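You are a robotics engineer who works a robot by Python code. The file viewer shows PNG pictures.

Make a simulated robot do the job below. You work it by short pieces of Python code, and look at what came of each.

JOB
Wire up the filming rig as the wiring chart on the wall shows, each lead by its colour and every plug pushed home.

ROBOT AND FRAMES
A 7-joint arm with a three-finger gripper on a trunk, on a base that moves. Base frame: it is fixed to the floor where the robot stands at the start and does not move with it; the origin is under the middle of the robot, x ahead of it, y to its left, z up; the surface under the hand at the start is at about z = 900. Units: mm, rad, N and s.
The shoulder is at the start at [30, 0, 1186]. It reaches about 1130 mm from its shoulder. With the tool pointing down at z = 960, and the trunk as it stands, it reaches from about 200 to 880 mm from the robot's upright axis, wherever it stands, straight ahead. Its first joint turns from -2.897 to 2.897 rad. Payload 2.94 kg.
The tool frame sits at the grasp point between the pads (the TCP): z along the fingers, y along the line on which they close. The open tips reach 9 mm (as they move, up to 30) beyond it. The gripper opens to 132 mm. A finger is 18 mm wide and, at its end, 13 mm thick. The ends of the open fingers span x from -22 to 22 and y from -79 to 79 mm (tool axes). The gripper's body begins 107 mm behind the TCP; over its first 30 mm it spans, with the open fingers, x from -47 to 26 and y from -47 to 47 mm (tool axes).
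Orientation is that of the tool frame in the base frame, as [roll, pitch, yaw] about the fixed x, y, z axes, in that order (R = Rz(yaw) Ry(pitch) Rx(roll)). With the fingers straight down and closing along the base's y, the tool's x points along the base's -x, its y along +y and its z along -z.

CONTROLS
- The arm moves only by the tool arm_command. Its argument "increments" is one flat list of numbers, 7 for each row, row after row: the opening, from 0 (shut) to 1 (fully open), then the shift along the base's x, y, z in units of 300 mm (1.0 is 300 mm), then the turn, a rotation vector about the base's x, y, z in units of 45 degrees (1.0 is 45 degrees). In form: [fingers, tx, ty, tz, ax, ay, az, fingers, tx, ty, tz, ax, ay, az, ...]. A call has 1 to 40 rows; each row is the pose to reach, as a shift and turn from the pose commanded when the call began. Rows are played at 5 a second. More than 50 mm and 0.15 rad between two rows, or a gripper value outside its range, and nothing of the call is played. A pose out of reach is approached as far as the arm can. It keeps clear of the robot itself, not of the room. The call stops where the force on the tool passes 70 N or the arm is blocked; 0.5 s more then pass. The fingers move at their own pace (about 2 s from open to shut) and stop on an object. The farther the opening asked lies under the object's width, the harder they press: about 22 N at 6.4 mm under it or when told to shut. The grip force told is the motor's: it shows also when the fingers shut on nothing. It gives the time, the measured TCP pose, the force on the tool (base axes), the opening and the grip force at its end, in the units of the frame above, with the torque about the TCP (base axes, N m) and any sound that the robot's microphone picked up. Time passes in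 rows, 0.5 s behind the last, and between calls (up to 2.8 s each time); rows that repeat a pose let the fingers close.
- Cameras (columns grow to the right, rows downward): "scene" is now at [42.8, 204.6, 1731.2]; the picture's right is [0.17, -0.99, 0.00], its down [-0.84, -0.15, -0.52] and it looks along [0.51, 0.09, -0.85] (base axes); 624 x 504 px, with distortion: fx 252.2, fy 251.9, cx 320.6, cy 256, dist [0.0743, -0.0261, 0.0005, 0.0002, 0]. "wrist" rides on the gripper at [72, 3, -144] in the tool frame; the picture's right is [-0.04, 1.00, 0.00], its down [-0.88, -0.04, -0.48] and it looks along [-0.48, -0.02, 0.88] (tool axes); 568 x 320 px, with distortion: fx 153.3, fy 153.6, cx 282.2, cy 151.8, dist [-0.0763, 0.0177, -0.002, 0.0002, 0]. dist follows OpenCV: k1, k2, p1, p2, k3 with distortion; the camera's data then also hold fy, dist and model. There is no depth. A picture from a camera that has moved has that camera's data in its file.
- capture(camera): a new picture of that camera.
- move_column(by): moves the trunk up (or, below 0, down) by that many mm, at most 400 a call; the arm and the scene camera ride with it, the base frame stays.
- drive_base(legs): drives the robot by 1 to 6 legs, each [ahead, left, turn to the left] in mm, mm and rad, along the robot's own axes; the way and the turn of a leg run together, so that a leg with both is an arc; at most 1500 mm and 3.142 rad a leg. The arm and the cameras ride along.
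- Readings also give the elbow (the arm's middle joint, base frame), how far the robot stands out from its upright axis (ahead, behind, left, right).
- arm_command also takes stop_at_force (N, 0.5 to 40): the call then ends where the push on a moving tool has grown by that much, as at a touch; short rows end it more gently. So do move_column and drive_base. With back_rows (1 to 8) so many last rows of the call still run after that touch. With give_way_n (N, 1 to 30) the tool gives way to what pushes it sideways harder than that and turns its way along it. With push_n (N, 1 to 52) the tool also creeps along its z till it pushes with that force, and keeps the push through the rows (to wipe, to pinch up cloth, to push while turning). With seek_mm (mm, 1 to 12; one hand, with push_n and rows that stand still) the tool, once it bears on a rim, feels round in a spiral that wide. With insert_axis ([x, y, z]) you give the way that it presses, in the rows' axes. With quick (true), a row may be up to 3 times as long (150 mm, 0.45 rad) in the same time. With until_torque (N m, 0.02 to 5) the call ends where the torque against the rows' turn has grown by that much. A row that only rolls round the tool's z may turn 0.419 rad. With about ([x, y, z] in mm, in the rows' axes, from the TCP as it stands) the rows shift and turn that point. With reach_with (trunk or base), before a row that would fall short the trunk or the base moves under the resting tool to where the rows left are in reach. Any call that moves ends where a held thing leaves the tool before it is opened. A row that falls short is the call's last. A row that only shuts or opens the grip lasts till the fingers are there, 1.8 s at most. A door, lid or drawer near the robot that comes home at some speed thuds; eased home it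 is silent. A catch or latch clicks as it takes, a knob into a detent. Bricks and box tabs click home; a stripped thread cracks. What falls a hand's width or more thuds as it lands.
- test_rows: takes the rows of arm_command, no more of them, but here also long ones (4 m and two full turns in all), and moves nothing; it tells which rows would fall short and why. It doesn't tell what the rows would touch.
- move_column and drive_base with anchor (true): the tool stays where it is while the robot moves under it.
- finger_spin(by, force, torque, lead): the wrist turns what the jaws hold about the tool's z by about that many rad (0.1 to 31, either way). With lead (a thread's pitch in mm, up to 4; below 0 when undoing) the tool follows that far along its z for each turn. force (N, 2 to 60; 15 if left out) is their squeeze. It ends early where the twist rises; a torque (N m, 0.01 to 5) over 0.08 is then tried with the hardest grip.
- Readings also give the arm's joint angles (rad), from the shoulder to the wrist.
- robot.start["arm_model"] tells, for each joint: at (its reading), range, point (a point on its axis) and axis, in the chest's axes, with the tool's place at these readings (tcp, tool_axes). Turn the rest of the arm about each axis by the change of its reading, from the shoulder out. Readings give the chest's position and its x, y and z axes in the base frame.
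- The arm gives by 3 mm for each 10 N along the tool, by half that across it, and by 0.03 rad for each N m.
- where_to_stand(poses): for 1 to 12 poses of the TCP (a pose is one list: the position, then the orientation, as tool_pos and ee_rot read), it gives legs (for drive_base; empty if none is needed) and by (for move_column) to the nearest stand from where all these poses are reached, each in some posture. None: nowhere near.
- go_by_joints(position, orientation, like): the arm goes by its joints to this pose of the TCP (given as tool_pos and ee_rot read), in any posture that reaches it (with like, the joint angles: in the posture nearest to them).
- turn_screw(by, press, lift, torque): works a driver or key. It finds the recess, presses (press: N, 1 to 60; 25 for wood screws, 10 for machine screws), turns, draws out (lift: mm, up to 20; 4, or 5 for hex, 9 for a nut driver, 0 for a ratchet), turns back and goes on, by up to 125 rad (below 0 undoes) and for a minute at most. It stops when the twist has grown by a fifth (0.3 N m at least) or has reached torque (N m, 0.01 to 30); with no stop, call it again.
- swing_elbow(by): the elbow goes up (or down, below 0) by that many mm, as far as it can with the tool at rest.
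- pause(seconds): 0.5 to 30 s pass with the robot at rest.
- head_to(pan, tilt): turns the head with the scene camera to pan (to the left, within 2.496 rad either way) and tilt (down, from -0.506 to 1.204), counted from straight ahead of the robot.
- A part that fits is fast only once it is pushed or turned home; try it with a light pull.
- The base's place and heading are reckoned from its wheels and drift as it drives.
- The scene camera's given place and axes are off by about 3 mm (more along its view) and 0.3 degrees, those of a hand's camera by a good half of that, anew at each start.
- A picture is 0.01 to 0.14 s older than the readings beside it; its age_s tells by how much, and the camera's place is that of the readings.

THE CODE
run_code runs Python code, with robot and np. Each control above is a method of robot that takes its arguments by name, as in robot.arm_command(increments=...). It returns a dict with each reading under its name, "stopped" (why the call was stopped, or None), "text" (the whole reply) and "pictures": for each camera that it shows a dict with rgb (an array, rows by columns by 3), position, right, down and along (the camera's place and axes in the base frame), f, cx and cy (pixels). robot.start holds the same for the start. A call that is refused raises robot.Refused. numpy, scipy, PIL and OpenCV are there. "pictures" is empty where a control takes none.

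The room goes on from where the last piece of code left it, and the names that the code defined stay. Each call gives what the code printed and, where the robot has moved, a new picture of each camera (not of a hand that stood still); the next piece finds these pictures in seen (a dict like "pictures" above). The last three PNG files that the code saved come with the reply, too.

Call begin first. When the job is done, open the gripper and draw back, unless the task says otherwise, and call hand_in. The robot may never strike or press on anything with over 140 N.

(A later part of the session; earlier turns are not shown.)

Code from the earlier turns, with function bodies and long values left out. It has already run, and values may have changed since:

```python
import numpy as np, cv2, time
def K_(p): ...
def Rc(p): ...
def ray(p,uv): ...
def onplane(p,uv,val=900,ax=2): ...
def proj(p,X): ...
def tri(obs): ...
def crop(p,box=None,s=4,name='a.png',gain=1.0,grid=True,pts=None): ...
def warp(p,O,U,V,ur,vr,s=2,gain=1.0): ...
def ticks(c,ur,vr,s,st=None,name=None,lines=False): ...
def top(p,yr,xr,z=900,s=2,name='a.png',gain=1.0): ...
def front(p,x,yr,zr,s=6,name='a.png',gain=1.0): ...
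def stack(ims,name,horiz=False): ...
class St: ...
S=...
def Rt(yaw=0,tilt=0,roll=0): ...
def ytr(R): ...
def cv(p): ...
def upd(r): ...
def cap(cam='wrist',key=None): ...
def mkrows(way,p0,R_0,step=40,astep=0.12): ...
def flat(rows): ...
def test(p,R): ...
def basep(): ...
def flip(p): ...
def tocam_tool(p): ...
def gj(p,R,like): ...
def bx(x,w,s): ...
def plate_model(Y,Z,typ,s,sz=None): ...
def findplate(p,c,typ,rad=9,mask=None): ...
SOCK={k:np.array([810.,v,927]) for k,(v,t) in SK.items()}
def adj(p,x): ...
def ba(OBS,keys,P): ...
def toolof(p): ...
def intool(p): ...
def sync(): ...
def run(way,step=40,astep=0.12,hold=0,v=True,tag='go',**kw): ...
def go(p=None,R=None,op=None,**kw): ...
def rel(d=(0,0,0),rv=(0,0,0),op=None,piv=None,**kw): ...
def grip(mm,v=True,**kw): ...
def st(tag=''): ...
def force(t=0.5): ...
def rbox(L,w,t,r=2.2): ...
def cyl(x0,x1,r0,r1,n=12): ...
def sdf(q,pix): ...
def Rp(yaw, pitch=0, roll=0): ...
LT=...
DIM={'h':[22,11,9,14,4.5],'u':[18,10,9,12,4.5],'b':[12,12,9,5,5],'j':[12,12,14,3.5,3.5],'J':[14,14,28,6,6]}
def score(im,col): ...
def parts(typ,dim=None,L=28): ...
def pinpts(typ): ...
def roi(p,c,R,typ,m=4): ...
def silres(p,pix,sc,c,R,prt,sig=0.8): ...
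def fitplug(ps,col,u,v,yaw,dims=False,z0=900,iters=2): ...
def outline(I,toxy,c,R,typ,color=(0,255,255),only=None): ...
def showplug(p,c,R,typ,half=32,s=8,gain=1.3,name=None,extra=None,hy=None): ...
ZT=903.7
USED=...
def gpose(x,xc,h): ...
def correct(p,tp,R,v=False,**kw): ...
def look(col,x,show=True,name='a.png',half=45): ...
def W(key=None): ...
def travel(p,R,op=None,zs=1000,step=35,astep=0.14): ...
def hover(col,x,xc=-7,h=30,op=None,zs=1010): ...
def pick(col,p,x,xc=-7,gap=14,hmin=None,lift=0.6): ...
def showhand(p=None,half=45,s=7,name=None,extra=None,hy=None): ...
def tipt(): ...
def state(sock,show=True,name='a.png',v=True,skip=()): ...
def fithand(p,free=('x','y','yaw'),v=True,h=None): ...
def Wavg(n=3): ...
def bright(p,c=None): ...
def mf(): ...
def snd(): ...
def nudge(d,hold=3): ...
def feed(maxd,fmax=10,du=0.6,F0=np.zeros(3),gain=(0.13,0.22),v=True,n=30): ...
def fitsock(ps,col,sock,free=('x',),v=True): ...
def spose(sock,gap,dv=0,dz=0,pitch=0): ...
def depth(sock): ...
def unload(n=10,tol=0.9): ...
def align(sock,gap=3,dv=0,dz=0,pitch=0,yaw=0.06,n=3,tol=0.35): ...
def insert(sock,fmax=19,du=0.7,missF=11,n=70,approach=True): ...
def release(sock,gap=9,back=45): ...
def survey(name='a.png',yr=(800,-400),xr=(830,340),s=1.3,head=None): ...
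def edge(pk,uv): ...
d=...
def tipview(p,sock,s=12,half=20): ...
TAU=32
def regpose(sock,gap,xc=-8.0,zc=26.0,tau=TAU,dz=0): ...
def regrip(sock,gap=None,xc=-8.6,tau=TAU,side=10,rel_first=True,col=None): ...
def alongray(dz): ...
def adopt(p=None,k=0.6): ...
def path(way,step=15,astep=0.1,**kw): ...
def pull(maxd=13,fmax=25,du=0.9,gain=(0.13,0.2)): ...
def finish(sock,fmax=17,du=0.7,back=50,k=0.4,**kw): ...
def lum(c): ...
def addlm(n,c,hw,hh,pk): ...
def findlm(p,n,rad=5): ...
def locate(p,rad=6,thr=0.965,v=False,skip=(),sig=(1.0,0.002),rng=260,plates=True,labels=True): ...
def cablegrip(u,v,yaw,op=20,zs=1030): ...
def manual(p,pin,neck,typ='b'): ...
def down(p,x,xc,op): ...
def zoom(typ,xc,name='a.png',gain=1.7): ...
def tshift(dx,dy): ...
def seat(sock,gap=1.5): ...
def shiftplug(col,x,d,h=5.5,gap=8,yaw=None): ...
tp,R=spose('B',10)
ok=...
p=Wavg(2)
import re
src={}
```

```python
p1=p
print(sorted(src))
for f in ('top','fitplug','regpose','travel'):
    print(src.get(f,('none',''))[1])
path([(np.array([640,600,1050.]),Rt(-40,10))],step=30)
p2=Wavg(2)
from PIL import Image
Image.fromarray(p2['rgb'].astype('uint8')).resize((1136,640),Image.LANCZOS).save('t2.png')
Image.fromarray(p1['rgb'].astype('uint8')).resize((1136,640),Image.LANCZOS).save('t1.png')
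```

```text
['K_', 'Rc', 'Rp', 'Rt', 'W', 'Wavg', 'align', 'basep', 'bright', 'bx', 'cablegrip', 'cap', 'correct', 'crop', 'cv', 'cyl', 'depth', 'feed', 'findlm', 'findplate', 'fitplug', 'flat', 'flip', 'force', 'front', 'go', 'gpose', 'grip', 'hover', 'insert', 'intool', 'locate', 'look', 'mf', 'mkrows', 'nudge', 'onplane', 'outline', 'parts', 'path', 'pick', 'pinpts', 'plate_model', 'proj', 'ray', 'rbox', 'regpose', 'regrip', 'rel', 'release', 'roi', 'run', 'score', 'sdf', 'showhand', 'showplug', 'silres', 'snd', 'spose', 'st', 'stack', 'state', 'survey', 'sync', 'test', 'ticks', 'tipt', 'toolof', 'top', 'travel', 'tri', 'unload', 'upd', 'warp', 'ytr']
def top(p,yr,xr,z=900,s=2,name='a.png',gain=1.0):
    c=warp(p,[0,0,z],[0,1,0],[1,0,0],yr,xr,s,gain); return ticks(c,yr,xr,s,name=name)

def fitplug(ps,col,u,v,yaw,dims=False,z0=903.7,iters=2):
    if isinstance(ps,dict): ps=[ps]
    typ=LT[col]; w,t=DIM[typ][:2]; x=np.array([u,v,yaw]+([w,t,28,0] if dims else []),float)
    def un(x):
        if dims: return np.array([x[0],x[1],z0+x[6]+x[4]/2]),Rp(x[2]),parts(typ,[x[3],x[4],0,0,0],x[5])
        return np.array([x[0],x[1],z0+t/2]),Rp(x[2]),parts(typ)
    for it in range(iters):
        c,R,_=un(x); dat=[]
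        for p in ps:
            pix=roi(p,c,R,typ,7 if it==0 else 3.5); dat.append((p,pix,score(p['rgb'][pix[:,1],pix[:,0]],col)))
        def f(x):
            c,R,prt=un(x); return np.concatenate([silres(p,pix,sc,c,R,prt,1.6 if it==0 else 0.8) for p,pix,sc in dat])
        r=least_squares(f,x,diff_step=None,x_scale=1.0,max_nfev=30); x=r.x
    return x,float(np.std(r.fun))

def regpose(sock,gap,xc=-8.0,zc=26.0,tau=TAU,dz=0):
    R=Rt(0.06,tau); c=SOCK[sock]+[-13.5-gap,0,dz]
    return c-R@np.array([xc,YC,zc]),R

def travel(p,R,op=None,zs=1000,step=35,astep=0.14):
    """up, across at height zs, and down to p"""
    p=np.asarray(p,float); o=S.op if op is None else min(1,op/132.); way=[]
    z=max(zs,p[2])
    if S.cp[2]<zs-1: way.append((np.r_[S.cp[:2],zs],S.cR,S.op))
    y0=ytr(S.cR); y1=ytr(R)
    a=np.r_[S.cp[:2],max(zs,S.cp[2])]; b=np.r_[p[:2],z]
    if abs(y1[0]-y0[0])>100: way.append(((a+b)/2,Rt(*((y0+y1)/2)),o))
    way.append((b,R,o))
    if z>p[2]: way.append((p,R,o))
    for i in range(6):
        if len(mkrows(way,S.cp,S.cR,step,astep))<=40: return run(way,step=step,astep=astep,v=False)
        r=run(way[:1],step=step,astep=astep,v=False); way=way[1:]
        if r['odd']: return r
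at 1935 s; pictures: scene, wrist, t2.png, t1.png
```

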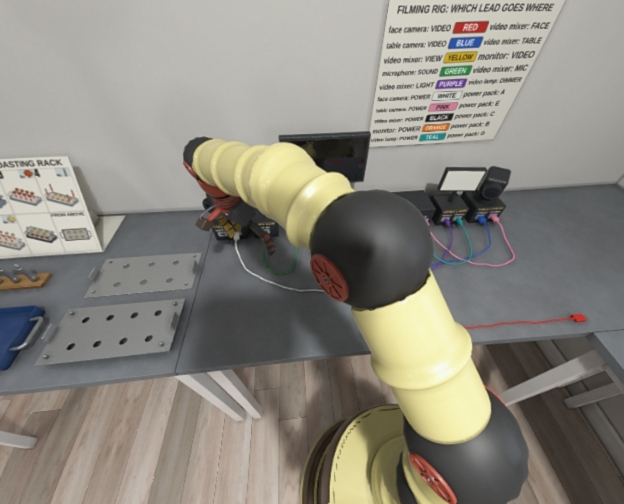

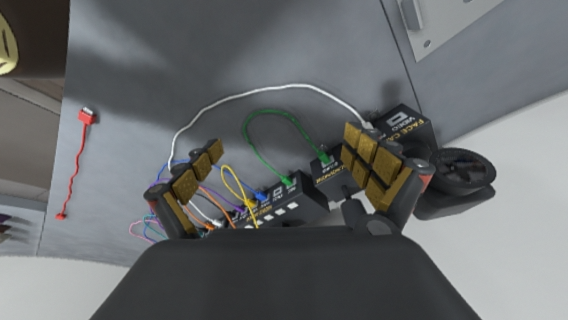

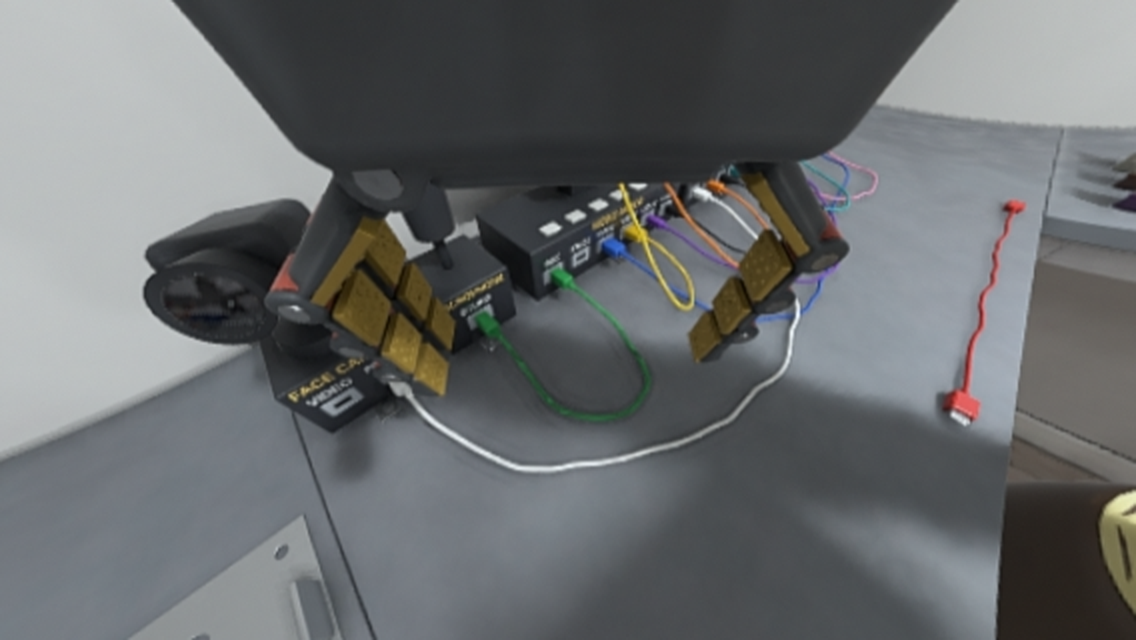

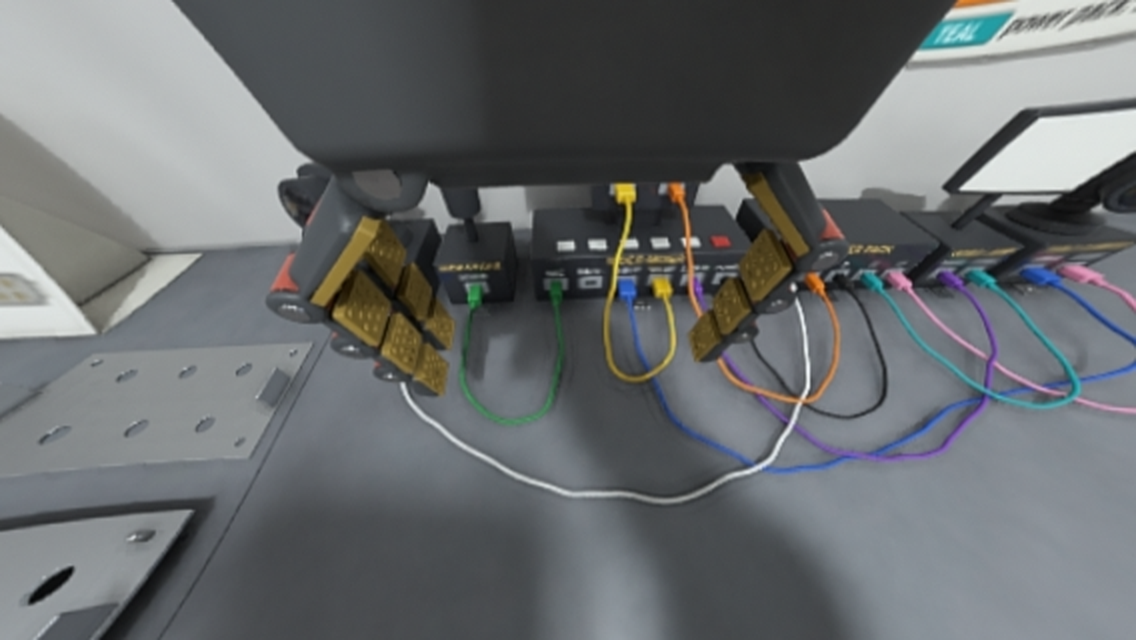

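```python
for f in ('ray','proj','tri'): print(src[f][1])
a=np.array([(628,225),(620,255),(612,290),(607,320),(608,350),(618,373),(635,379)])/2
b=np.array([(622,186),(632,212),(642,240),(656,270),(670,295),(684,307),(692,300),(690,282)])/2
bb=np.concatenate([np.linspace(b[i],b[i+1],20) for i in range(len(b)-1)])
for q in a:
    d=np.asarray(ray(p1,*q)) if True else None
    break
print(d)
```

```text
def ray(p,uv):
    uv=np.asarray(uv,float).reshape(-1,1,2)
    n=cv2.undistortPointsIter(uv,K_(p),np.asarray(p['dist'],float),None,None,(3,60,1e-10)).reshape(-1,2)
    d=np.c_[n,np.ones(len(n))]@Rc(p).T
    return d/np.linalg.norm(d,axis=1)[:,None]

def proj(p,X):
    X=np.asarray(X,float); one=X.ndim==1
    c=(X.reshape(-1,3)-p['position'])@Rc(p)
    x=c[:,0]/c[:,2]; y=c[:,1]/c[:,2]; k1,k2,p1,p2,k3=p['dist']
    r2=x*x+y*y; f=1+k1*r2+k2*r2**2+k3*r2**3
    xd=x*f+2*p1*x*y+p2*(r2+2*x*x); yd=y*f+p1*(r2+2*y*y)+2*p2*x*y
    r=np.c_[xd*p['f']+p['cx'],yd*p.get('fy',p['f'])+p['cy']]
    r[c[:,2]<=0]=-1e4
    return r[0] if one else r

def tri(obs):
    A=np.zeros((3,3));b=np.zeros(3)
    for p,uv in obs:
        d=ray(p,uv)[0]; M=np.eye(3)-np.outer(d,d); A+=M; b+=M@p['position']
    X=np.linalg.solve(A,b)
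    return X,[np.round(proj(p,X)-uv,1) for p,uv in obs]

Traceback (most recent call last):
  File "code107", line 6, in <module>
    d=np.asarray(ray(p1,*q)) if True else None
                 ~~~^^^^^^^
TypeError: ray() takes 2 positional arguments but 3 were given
at 1935 s; pictures: none, as the robot has not moved
```

```python
for q in a:
    best=min(((np.abs(np.concatenate(tri([(p1,q),(p2,w)])[1])).sum(),i) for i,w in enumerate(bb)))
    print(q,tri([(p1,q),(p2,bb[best[1]])])[0],best)
```

```text
[314.  112.5] [ 774.66  402.35 1028.48] (np.float64(5.3), 0)
[310.  127.5] [ 752.53  411.84 1013.32] (np.float64(0.2), 14)
[306. 145.] [723.74 422.03 991.31] (np.float64(0.0), 38)
[303.5 160. ] [698.25 428.93 974.49] (np.float64(0.2), 56)
[304. 175.] [674.8  429.14 954.51] (np.float64(0.0), 76)
[309.  186.5] [653.41 420.75 944.07] (np.float64(0.0), 106)
[317.5 189.5] [662.7  397.11 915.25] (np.float64(0.8), 99)
at 1935 s; pictures: none, as the robot has not moved
```

```python
path([(np.array([540,450,1070.]),Rt(0,0)),(np.array([420,290,1040.]),Rt(45,0))],step=35)
p=W()
x,e=fitplug(p,'red',394,291,90,iters=3); print(x,e)
p,x=hover('red',x,xc=-10.4,zs=1030)
print(x); st()
```

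```text
[394.79 290.61  90.19] 0.16415127375088326
plug [393.63 292.43  89.96] e 0.15 in tool [-11.99   0.26  51.73] dyaw 0.3
[393.63 292.43  89.96]
 p [393.1 280.5 960.2] ytr [89.6 -0.5 0.2] F [0.3 -0.2 0.5] T [0.00 0.00 0.03] op 46.9 gf 0.0 j567 [-0.01 0.95 -1.51] |
at 1941 s; pictures: scene, wrist, a.png
```

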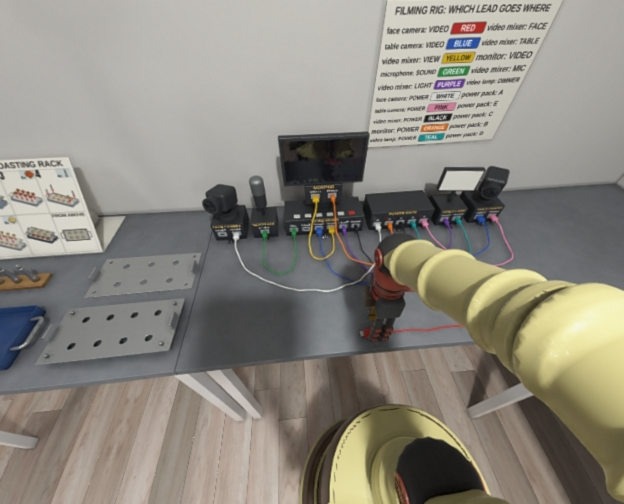

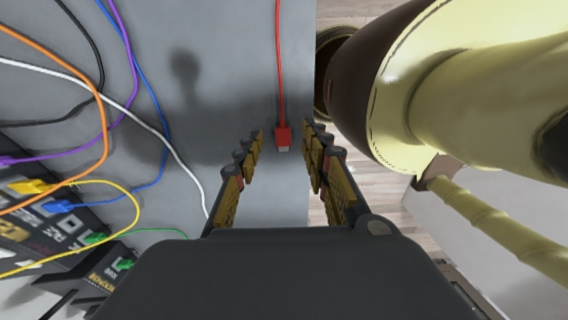

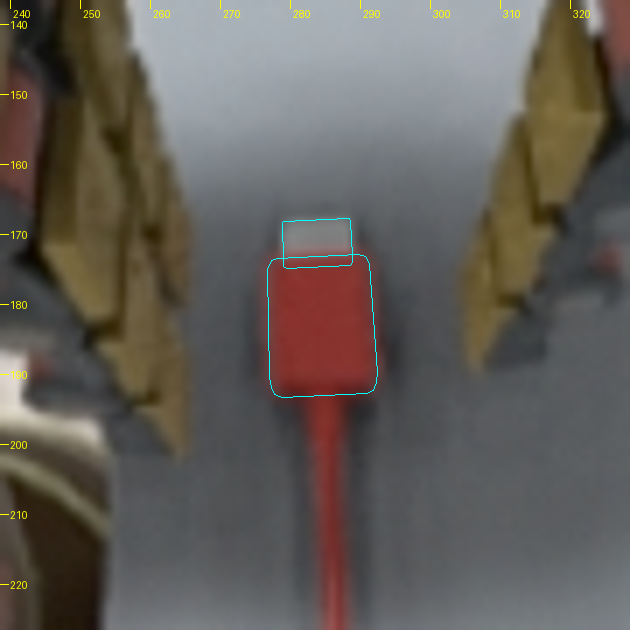

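```python
ok=pick('red',p,x,xc=-10.4,gap=12)
print(ok); st()
```

```text
plug [394.56 291.42  89.94] e 0.17 in tool [-10.82  -1.1   34.36] dyaw -0.0
touch at h 0.4
plug [393.64 290.99  90.2 ] e 0.17 in tool [-10.25  -0.11  22.3 ] dyaw 0.2
grip p [392.5 281.2 930.7] ytr [90.0 -0.0 -0.4] F [-0.1 -0.1 0.7] T [0.03 -0.02 -0.04] op 21.6 gf 21.9 j567 [0.00 0.86 -1.52] | mean force: [-0.04, 0.08, 0.22]
in hand [-10.74  -0.3   23.33]
hand fit {'x': np.float64(0.43), 'y': np.float64(-0.66), 'yaw': np.float64(-0.94)} e 0.24
True
 p [392.5 281.2 930.7] ytr [90.0 -0.0 -0.4] F [-0.1 -0.1 0.7] T [0.03 -0.02 -0.04] op 21.6 gf 21.9 j567 [0.00 0.86 -1.52] | mean force: [-0.04, 0.08, 0.22]
at 1949 s; pictures: scene, wrist, a.png
```

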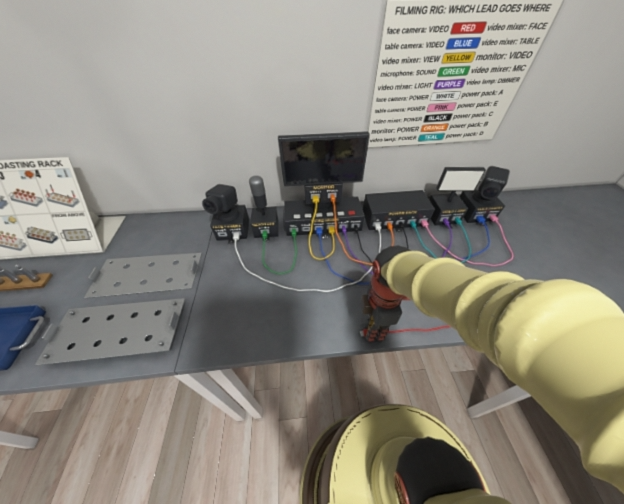

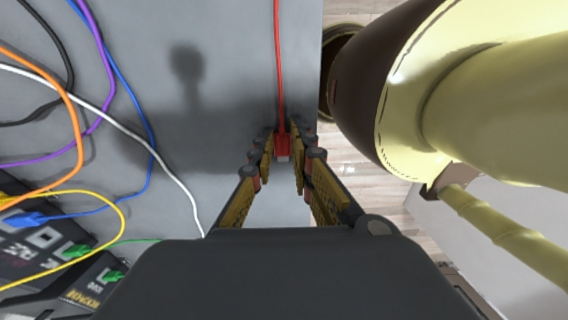

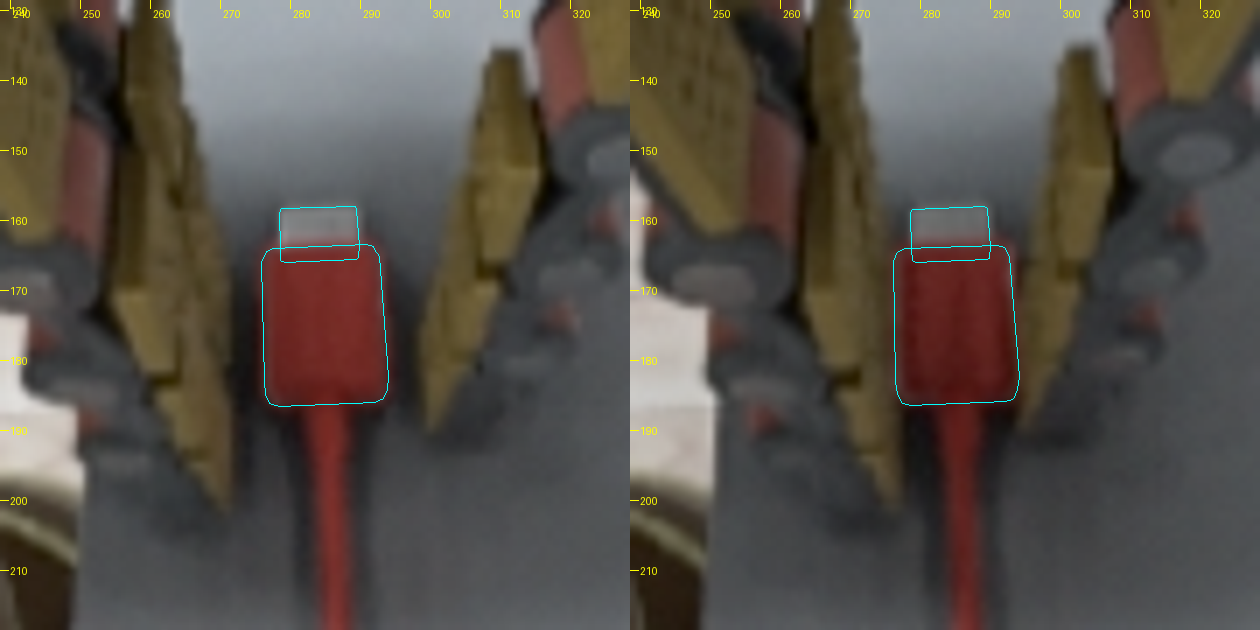

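```python
c=S.cp.copy()
ok=path([(c+[0,0,30],Rt(90,0)),(np.array([440,420,965.]),Rt(80,0)),(np.array([480,720,965.]),Rt(80,0))],step=22)
print(ok); st()
p=W(); fithand(p)
```

```text
True
 p [481.6 721.2 966.0] ytr [80.0 0.0 -0.2] F [-0.5 0.9 -0.3] T [-0.04 -0.02 0.01] op 21.6 gf 22.2 j567 [-0.00 1.08 -0.54] | 
hand fit {'x': np.float64(0.7), 'y': np.float64(-0.34), 'yaw': np.float64(-0.35)} e 0.16
at 1954 s; pictures: scene, wrist
```

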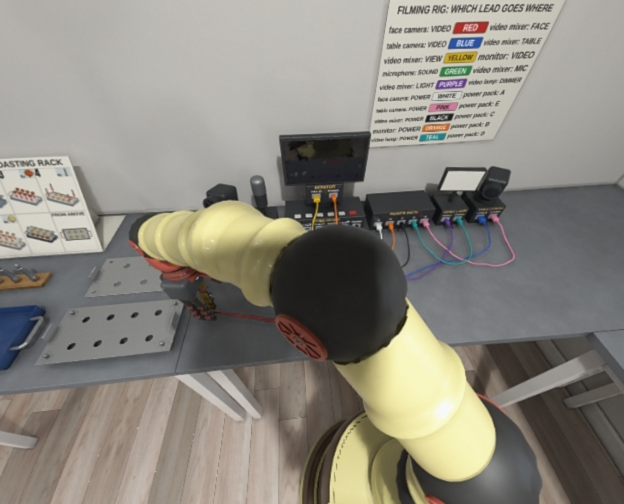

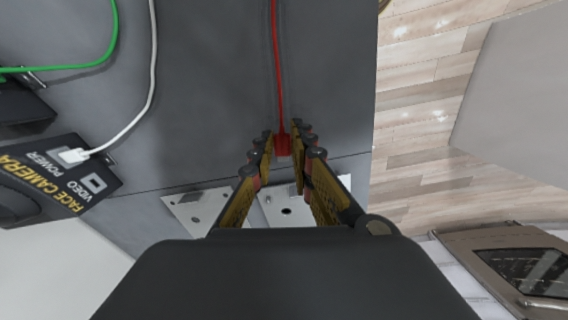

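```python
ok=path([(np.array([590,630,1010.]),Rt(45,0)),(np.array([690,510,1010.]),Rt(5,0)),(np.array([750,480,992.]),Rt(0,0))],step=20,stop_at_force=6)
print(ok); st()
p=W(); fithand(p)
```

```text
True
 p [750.3 477.1 991.9] ytr [0.1 0.1 -0.3] F [-0.9 0.5 -1.3] T [0.01 -0.03 0.01] op 21.6 gf 21.6 j567 [-0.01 1.25 0.31] | 
hand fit {'x': np.float64(0.18), 'y': np.float64(-0.45), 'yaw': np.float64(0.32)} e 0.24
at 1970 s; pictures: scene, wrist
```

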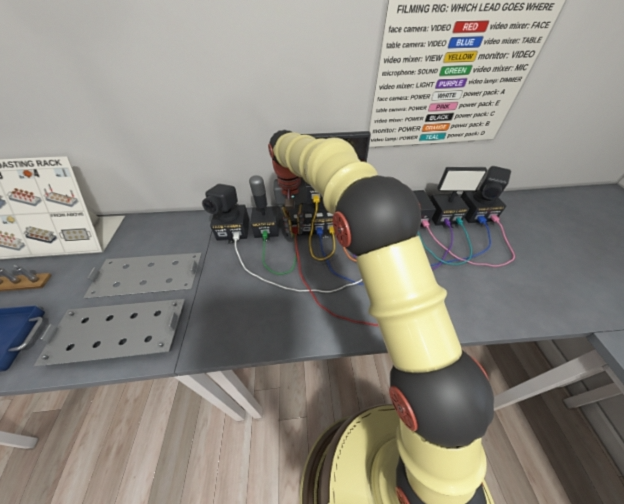

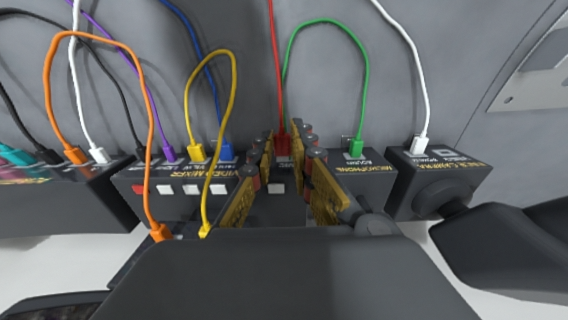

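```python
tp,R=spose('FACE',10)
print(tp)
ok=path([(tp+[-3,8,22],R),(tp+[0,0,12],R),(tp,R)],step=6,stop_at_force=4)
print(ok); st()
p=state('FACE')
```

```text
[758.5  435.3  957.13]
True
 p [757.8 433.8 955.5] ytr [0.1 0.1 -0.4] F [-0.0 -0.7 0.2] T [-0.02 0.04 -0.03] op 21.6 gf 21.9 j567 [-0.01 1.18 0.25] | 
loc t_mi l_mic l_VIEW shift [-0.2  0.  -0.8] [-0.02  0.01 -0.04] chi 0.25
tip-socket [-10.91  -1.55   0.11] yaw/pitch/roll [ 0.15  0.03 -0.53]
at 1973 s; pictures: scene, wrist, a.png
```

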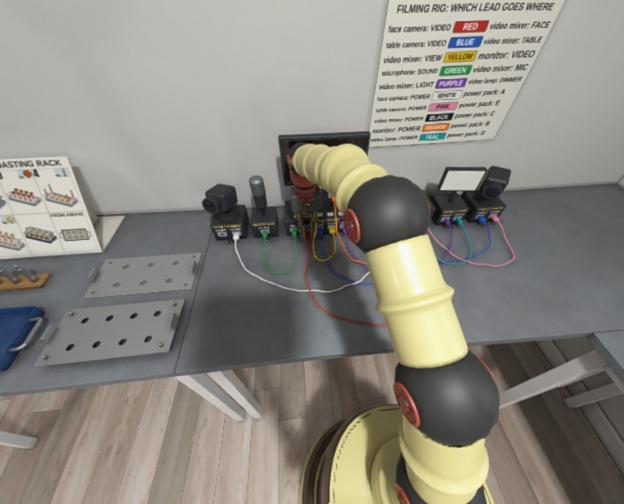

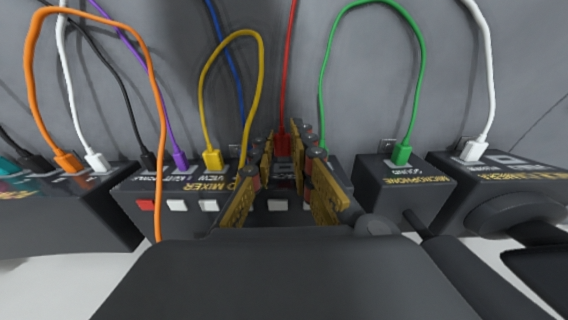

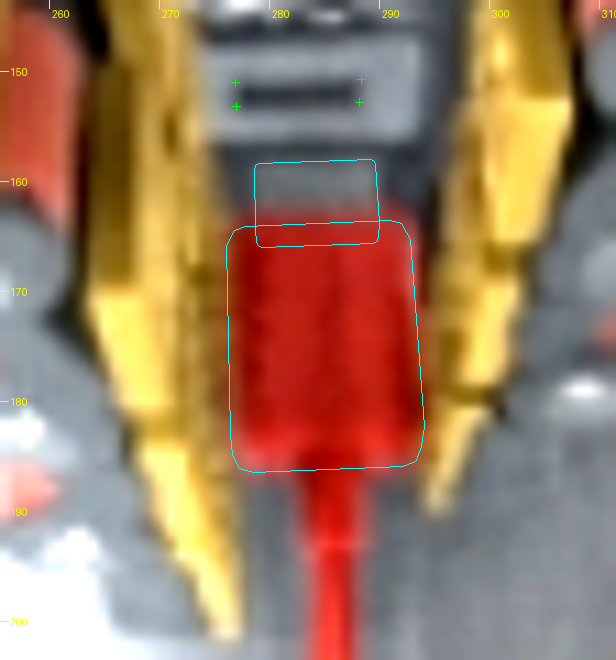

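```python
adopt(k=0.4); align('FACE',3)
p=state('FACE',show=False,v=False); fithand(p); I0=tipview(p,'FACE',s=10)
tip=insert('FACE',fmax=17,missF=9)
p=state('FACE',show=False,v=False); stack([I0,tipview(p,'FACE',s=10)],'b.png',True)
```

```text
adopt [-0.22 -0.26]
aligned [-3.19  0.02  0.14] [ 0.06 -0.37 -0.07]
tip-socket [-3.19  0.02  0.13] yaw/pitch/roll [ 0.06 -0.37 -0.07]
hand fit {'x': np.float64(0.27), 'y': np.float64(-0.43), 'yaw': np.float64(-0.37)} e 0.20
contact [ 0.59 -0.16 -0.11] [-0.77  0.16 -0.6 ]
go p [777.4 436.5 956.3] ytr [0.3 -0.9 0.1] F [-8.5 0.5 -0.2] T [0.01 0.23 -0.01] op 21.6 gf 21.5 j567 [0.01 1.23 0.23] | mean force: [-8.38, -2.52, 0.21] ; heard: snap
1.0:(-3 1 0) 1.2:(-4 -0 2) 2.3:(-6 -0 0) 3.0:(-9 -0 1) 3.3:(-9 -0 1) 3.4:(-9 -0 -0) 3.8:(-11 -0 2) 6.3:(-9 0 0) 6.3:(-9 0 0) 7.4:(-9 0 0)SND 7.4:(-9 0 0) 8.1:(-11 -0 1) 8.1:(-15 1 1) 8.1:(-16 2 1) 8.1:(-18 1 -0) 
end [ 8.09 -0.02 -0.31] [-0.01 -1.4  -0.03] F [-17.95   0.61  -0.41] T [ 0.    0.43 -0.09] ['heard: snap']
tip-socket [ 8.1  -0.03 -0.32] yaw/pitch/roll [-0.   -1.4  -0.03]
at 1996 s; pictures: scene, wrist, b.png
```

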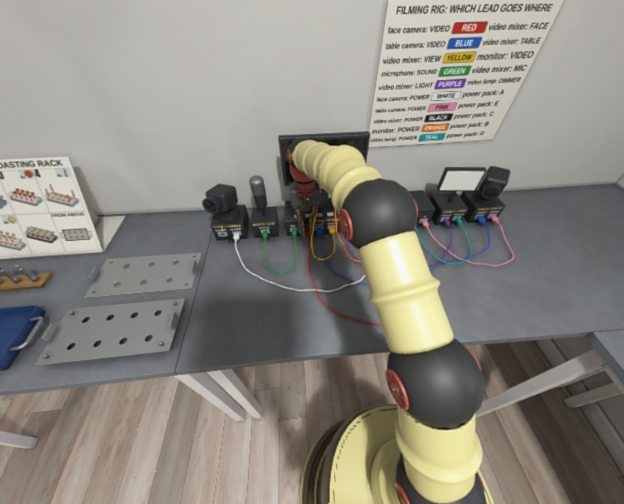

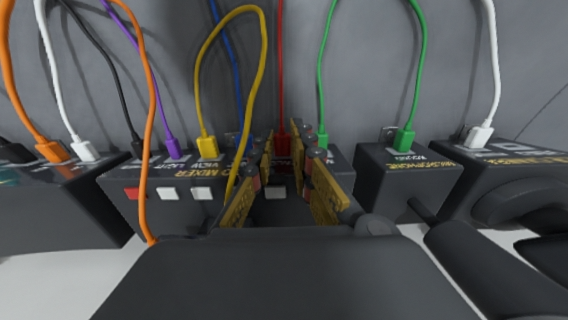

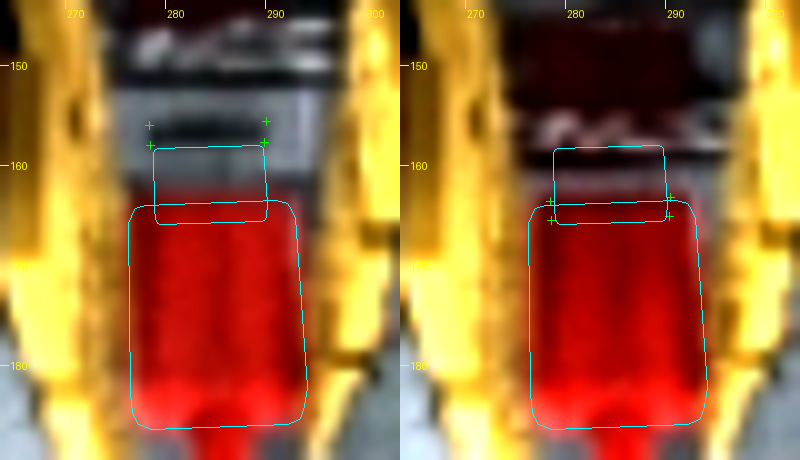

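```python
F=unload(); tip,e,p=depth('FACE'); print(F,tip)
w=DIM[LT['red']][0]
grip(w+9.5,v=False,hold=1); USED.add('FACE')
r=rel(-30*S.cR[:,2]+[-3,0,0],step=6,v=False,stop_at_force=4); print(r['stopped'])
tp,R=regpose('FACE',1.0,-8.4,tau=TAU,dz=-0.6)
r=go(tp-35*R[:,2],R,step=8,astep=0.06,stop_at_force=4)
p=W()
Image.fromarray(p['rgb'].astype('uint8')).resize((1136,640),Image.LANCZOS).save('t1.png')
```

```text
[-0.6  -0.68 -0.49] [ 8.04 -0.11 -0.2 ]
None
go p [746.4 432.9 980.8] ytr [0.1 32.3 0.1] F [0.2 0.0 0.6] T [-0.02 0.01 -0.01] op 30.2 gf 0.2 j567 [-0.36 0.47 0.59] |
at 2010 s; pictures: scene, wrist, t1.png
```

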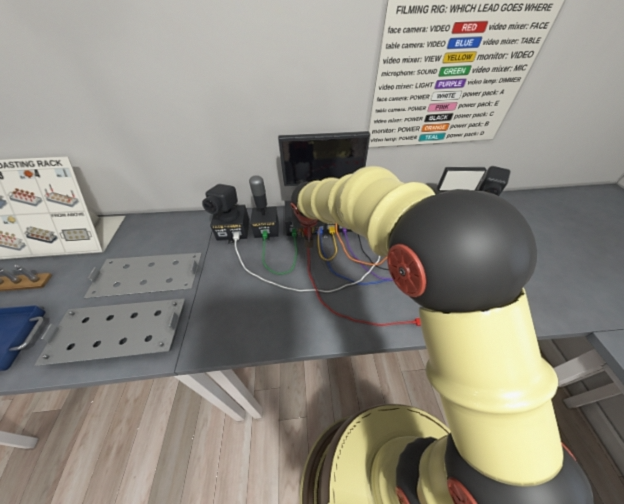

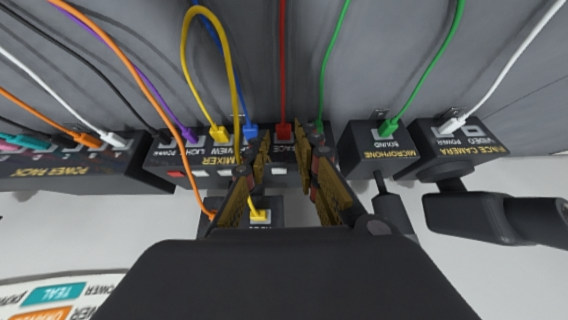

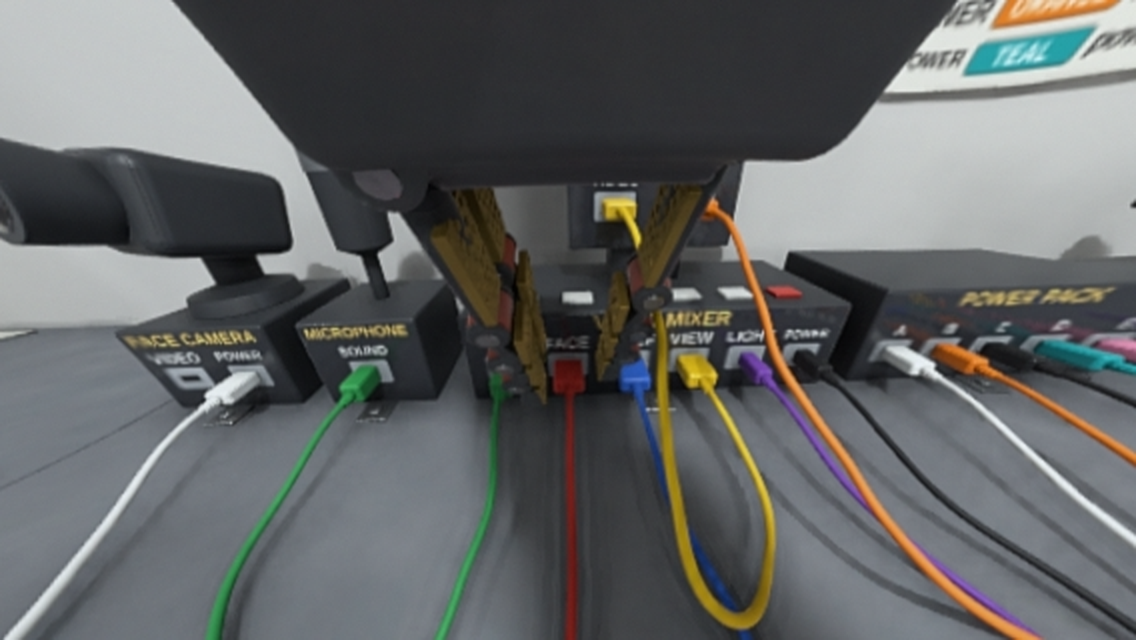

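```python
ok=regrip('FACE',gap=1.0,xc=-8.4,side=9,rel_first=False,col='red')
print(ok); st()
stack([S.I],'b.png',True)
```

```text
red FACE {'x': -1.76, 'y': 0.23, 'yaw': -0.14} e 0.21
gap used 1.0
STOPPED p [767.2 436.8 950.7] ytr [-0.2 32.0 -0.0] F [0.1 0.2 0.2] T [0.04 0.02 0.01] op 30.0 gf 0.2 j567 [-0.39 0.44 0.62] | stopped in row 7: the force on the tool changed by as much as was asked; the commanded pose now lies on the row's line, as far along as the tool got
None
 p [767.2 436.8 950.7] ytr [-0.2 32.0 -0.0] F [0.1 0.2 0.2] T [0.04 0.02 0.01] op 30.0 gf 0.2 j567 [-0.39 0.44 0.62] | stopped in row 7: the force on the tool changed by as much as was asked; the commanded pose now lies on the row's line, as far along as the tool got
at 2015 s; pictures: scene, wrist, b.png
```

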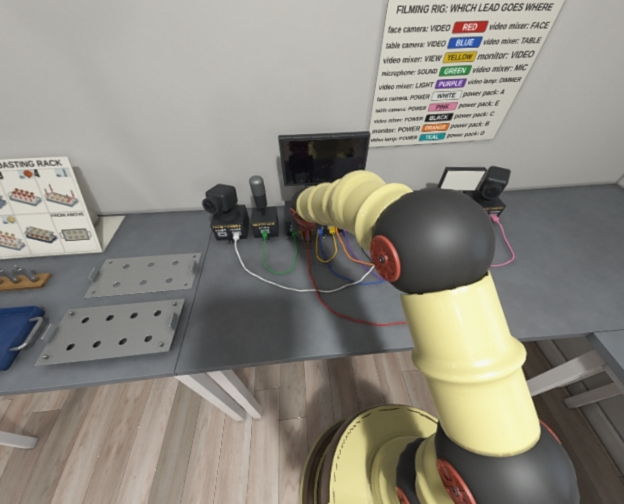

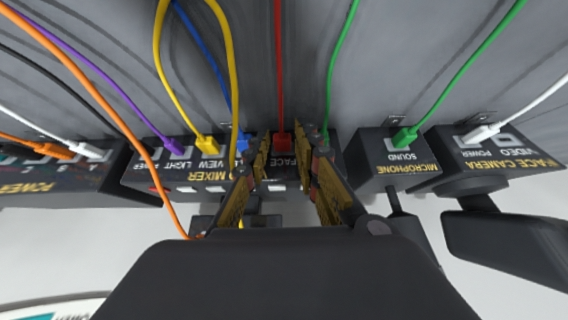

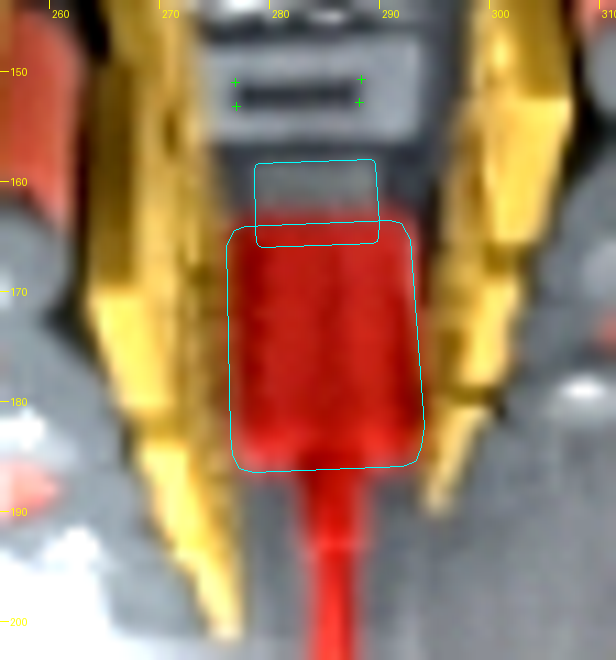

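```python
p=locate(Wavg(3)); t0,R_=toolof(p); tp,R=regpose('FACE',1.0,-8.4,tau=TAU,dz=-0.6)
print(t0,tp,t0-tp,force())
im=np.asarray(bright(p)['rgb'])[120:230,200:380]
Image.fromarray(np.clip(im,0,255).astype('uint8')).resize((1260,770),Image.BICUBIC).save('t1.png')
```

```text
[766.23 435.58 950.47] [766.34 435.31 950.8 ] [-0.11  0.27 -0.32] [-1.55  0.35  0.19]
at 2015 s; pictures: scene, wrist, t1.png
```

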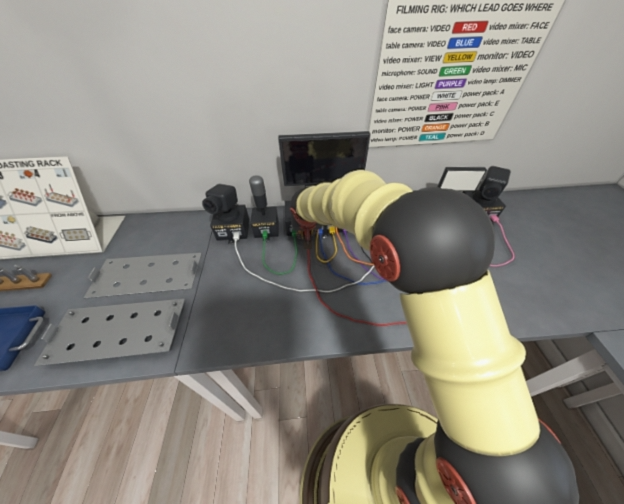

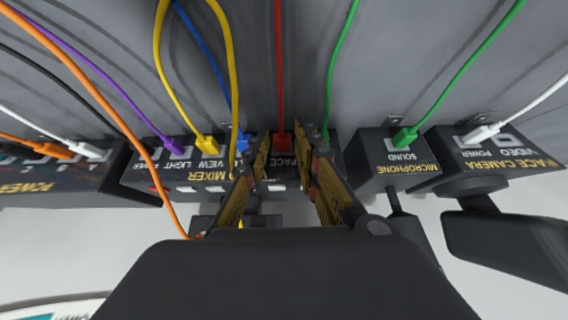

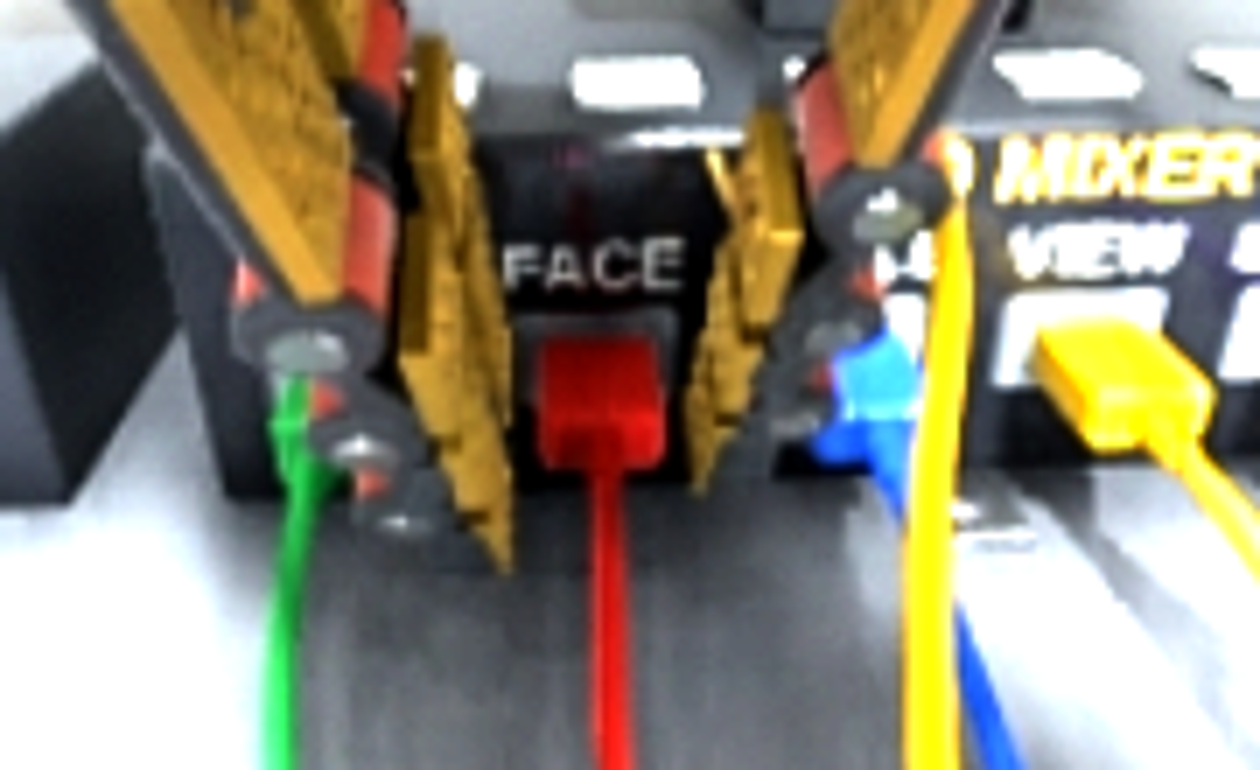

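```python
sync()
tp2=tp+[-1.4,0,0]
correct(p,tp2,R,step=3,hold=1); print(force())
grip(0,hold=2); F=unload()
p=locate(Wavg(3)); t0,R_=toolof(p)
c=SOCK['FACE']+[-13.5-1.0,0,-0.5]
S.h=dict(col='red',typ=LT['red'],c=R_.T@(c-t0),R=R_.T@Rp(0.06,1.5)); print('in hand',S.h['c'],'F',F); S.f0=fithand(p)[0]
I0=showhand(bright(p),half=28,hy=30,s=9)
ok=pull(); print(ok); st()
p=locate(Wavg(3)); fithand(p); stack([I0,showhand(bright(p),half=28,hy=30,s=9)],'b.png',True)
```

```text
[-0.55  0.11 -0.29]
grip p [767.3 436.8 951.0] ytr [-0.1 31.8 -0.2] F [0.0 -0.9 0.1] T [-0.02 -0.02 0.04] op 21.3 gf 22.0 j567 [-0.38 0.45 0.61] | mean force: [0.08, 0.17, -0.08]
in hand [-8.59 -0.6  25.94] F [0.08 0.08 0.07]
hand fit {'x': np.float64(0.62), 'y': np.float64(-0.59), 'yaw': np.float64(-1.61)} e 0.26
go p [757.1 437.5 950.4] ytr [-0.2 31.7 -0.3] F [-1.0 1.4 0.0] T [0.08 0.02 0.04] op 21.3 gf 21.7 j567 [-0.39 0.44 0.62] | mean force: [3.26, 1.64, -0.05] ; heard: pop
peak 9.3 end [-0.03 -0.28  0.26] ['heard: pop']
True
 p [750.2 435.7 950.9] ytr [-0.2 31.7 -0.3] F [0.1 0.2 -0.1] T [-0.00 -0.04 0.02] op 21.3 gf 21.5 j567 [-0.40 0.44 0.63] | mean force: [0.06, -0.27, 0.26]
hand fit {'x': np.float64(1.38), 'y': np.float64(-0.43), 'yaw': np.float64(-1.55)} e 0.22
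at 2032 s; pictures: scene, wrist, b.png
```

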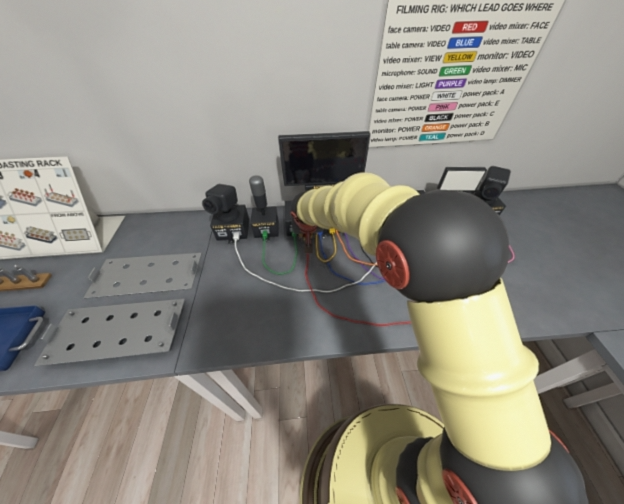

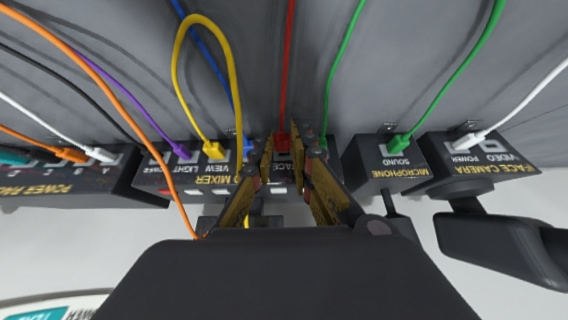

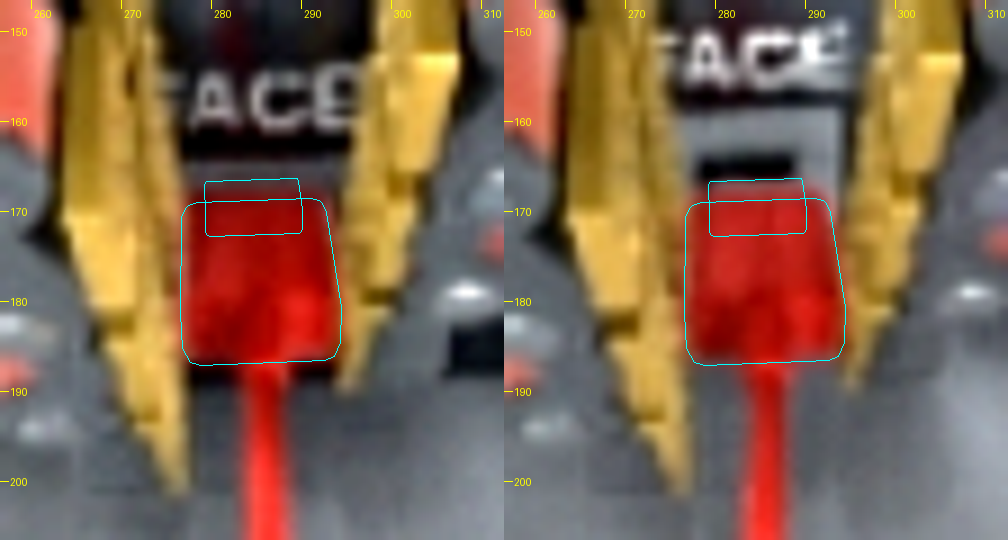

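```python
USED.discard('FACE')
tp,R=spose('fcV',22,pitch=1.5); print(tp,ytr(R))
ok=path([(np.array([738,442,975.]),R),(np.array([725,475,990.]),R),(np.array([670,570,995.]),R),(np.array([660,736,990.]),R),(tp+[-40,0,12],R)],step=15,stop_at_force=5)
print(ok); st()
p=locate(Wavg(2)); fithand(p)
Image.fromarray(p['rgb'].astype('uint8')).resize((1136,640),Image.LANCZOS).save('t1.png')
```

```text
[735.96 737.01 950.74] [-0.07 31.76 -0.26]
True
 p [695.2 736.3 963.8] ytr [-0.2 31.7 -0.3] F [0.4 -0.0 -0.8] T [0.03 0.02 -0.01] op 21.3 gf 22.1 j567 [-0.57 0.78 1.13] | 
hand fit {'x': np.float64(2.13), 'y': np.float64(-0.13), 'yaw': np.float64(-0.6)} e 0.16
at 2048 s; pictures: scene, wrist, t1.png
```

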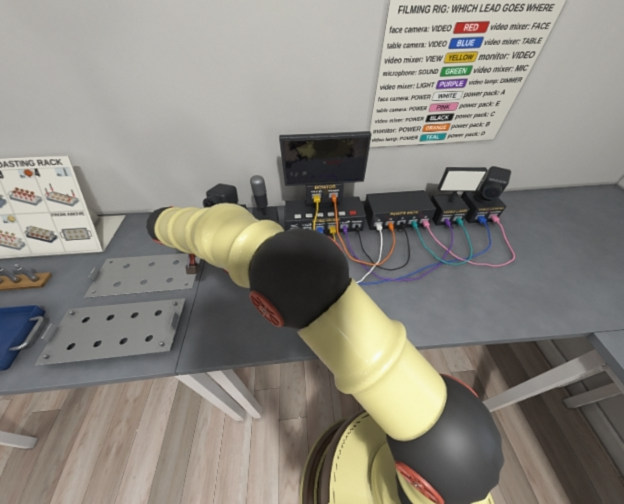

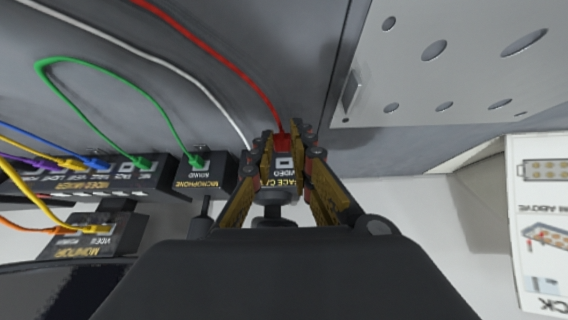

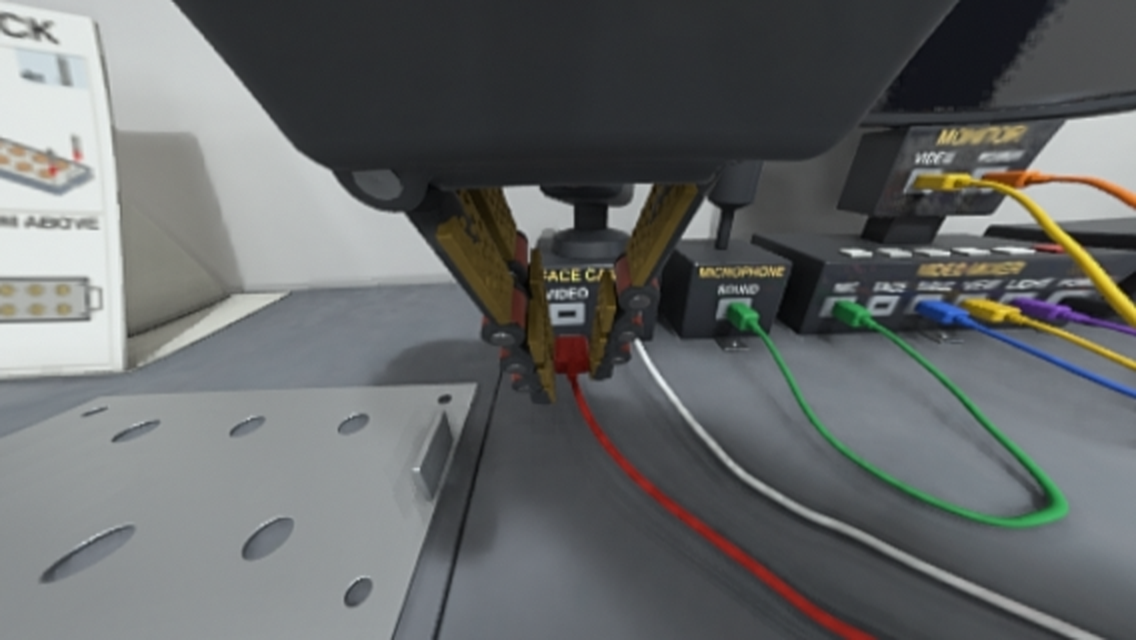

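```python
tp,R=spose('fcV',12,pitch=1.5)
r=correct(p,tp,R,step=6,stop_at_force=4); st()
p=state('fcV'); fithand(p)
stack([I0,showhand(bright(p),half=28,hy=30,s=9)],'b.png',True)
```

```text
p [745.3 738.1 949.8] ytr [-0.1 31.8 -0.2] F [1.0 -0.6 0.3] T [-0.01 -0.01 -0.01] op 21.3 gf 22.1 j567 [-0.54 0.78 1.06] | 
loc t_mi l_fcV l_mic shift [-0.6  0.5 -0. ] [-0.01 -0.01  0.03] chi 0.29
tip-socket [-12.05   0.5   -0.95] yaw/pitch/roll [0.11 1.53 0.11]
hand fit {'x': np.float64(1.1), 'y': np.float64(-0.24), 'yaw': np.float64(-0.66)} e 0.19
at 2051 s; pictures: scene, wrist, a.png, b.png
```

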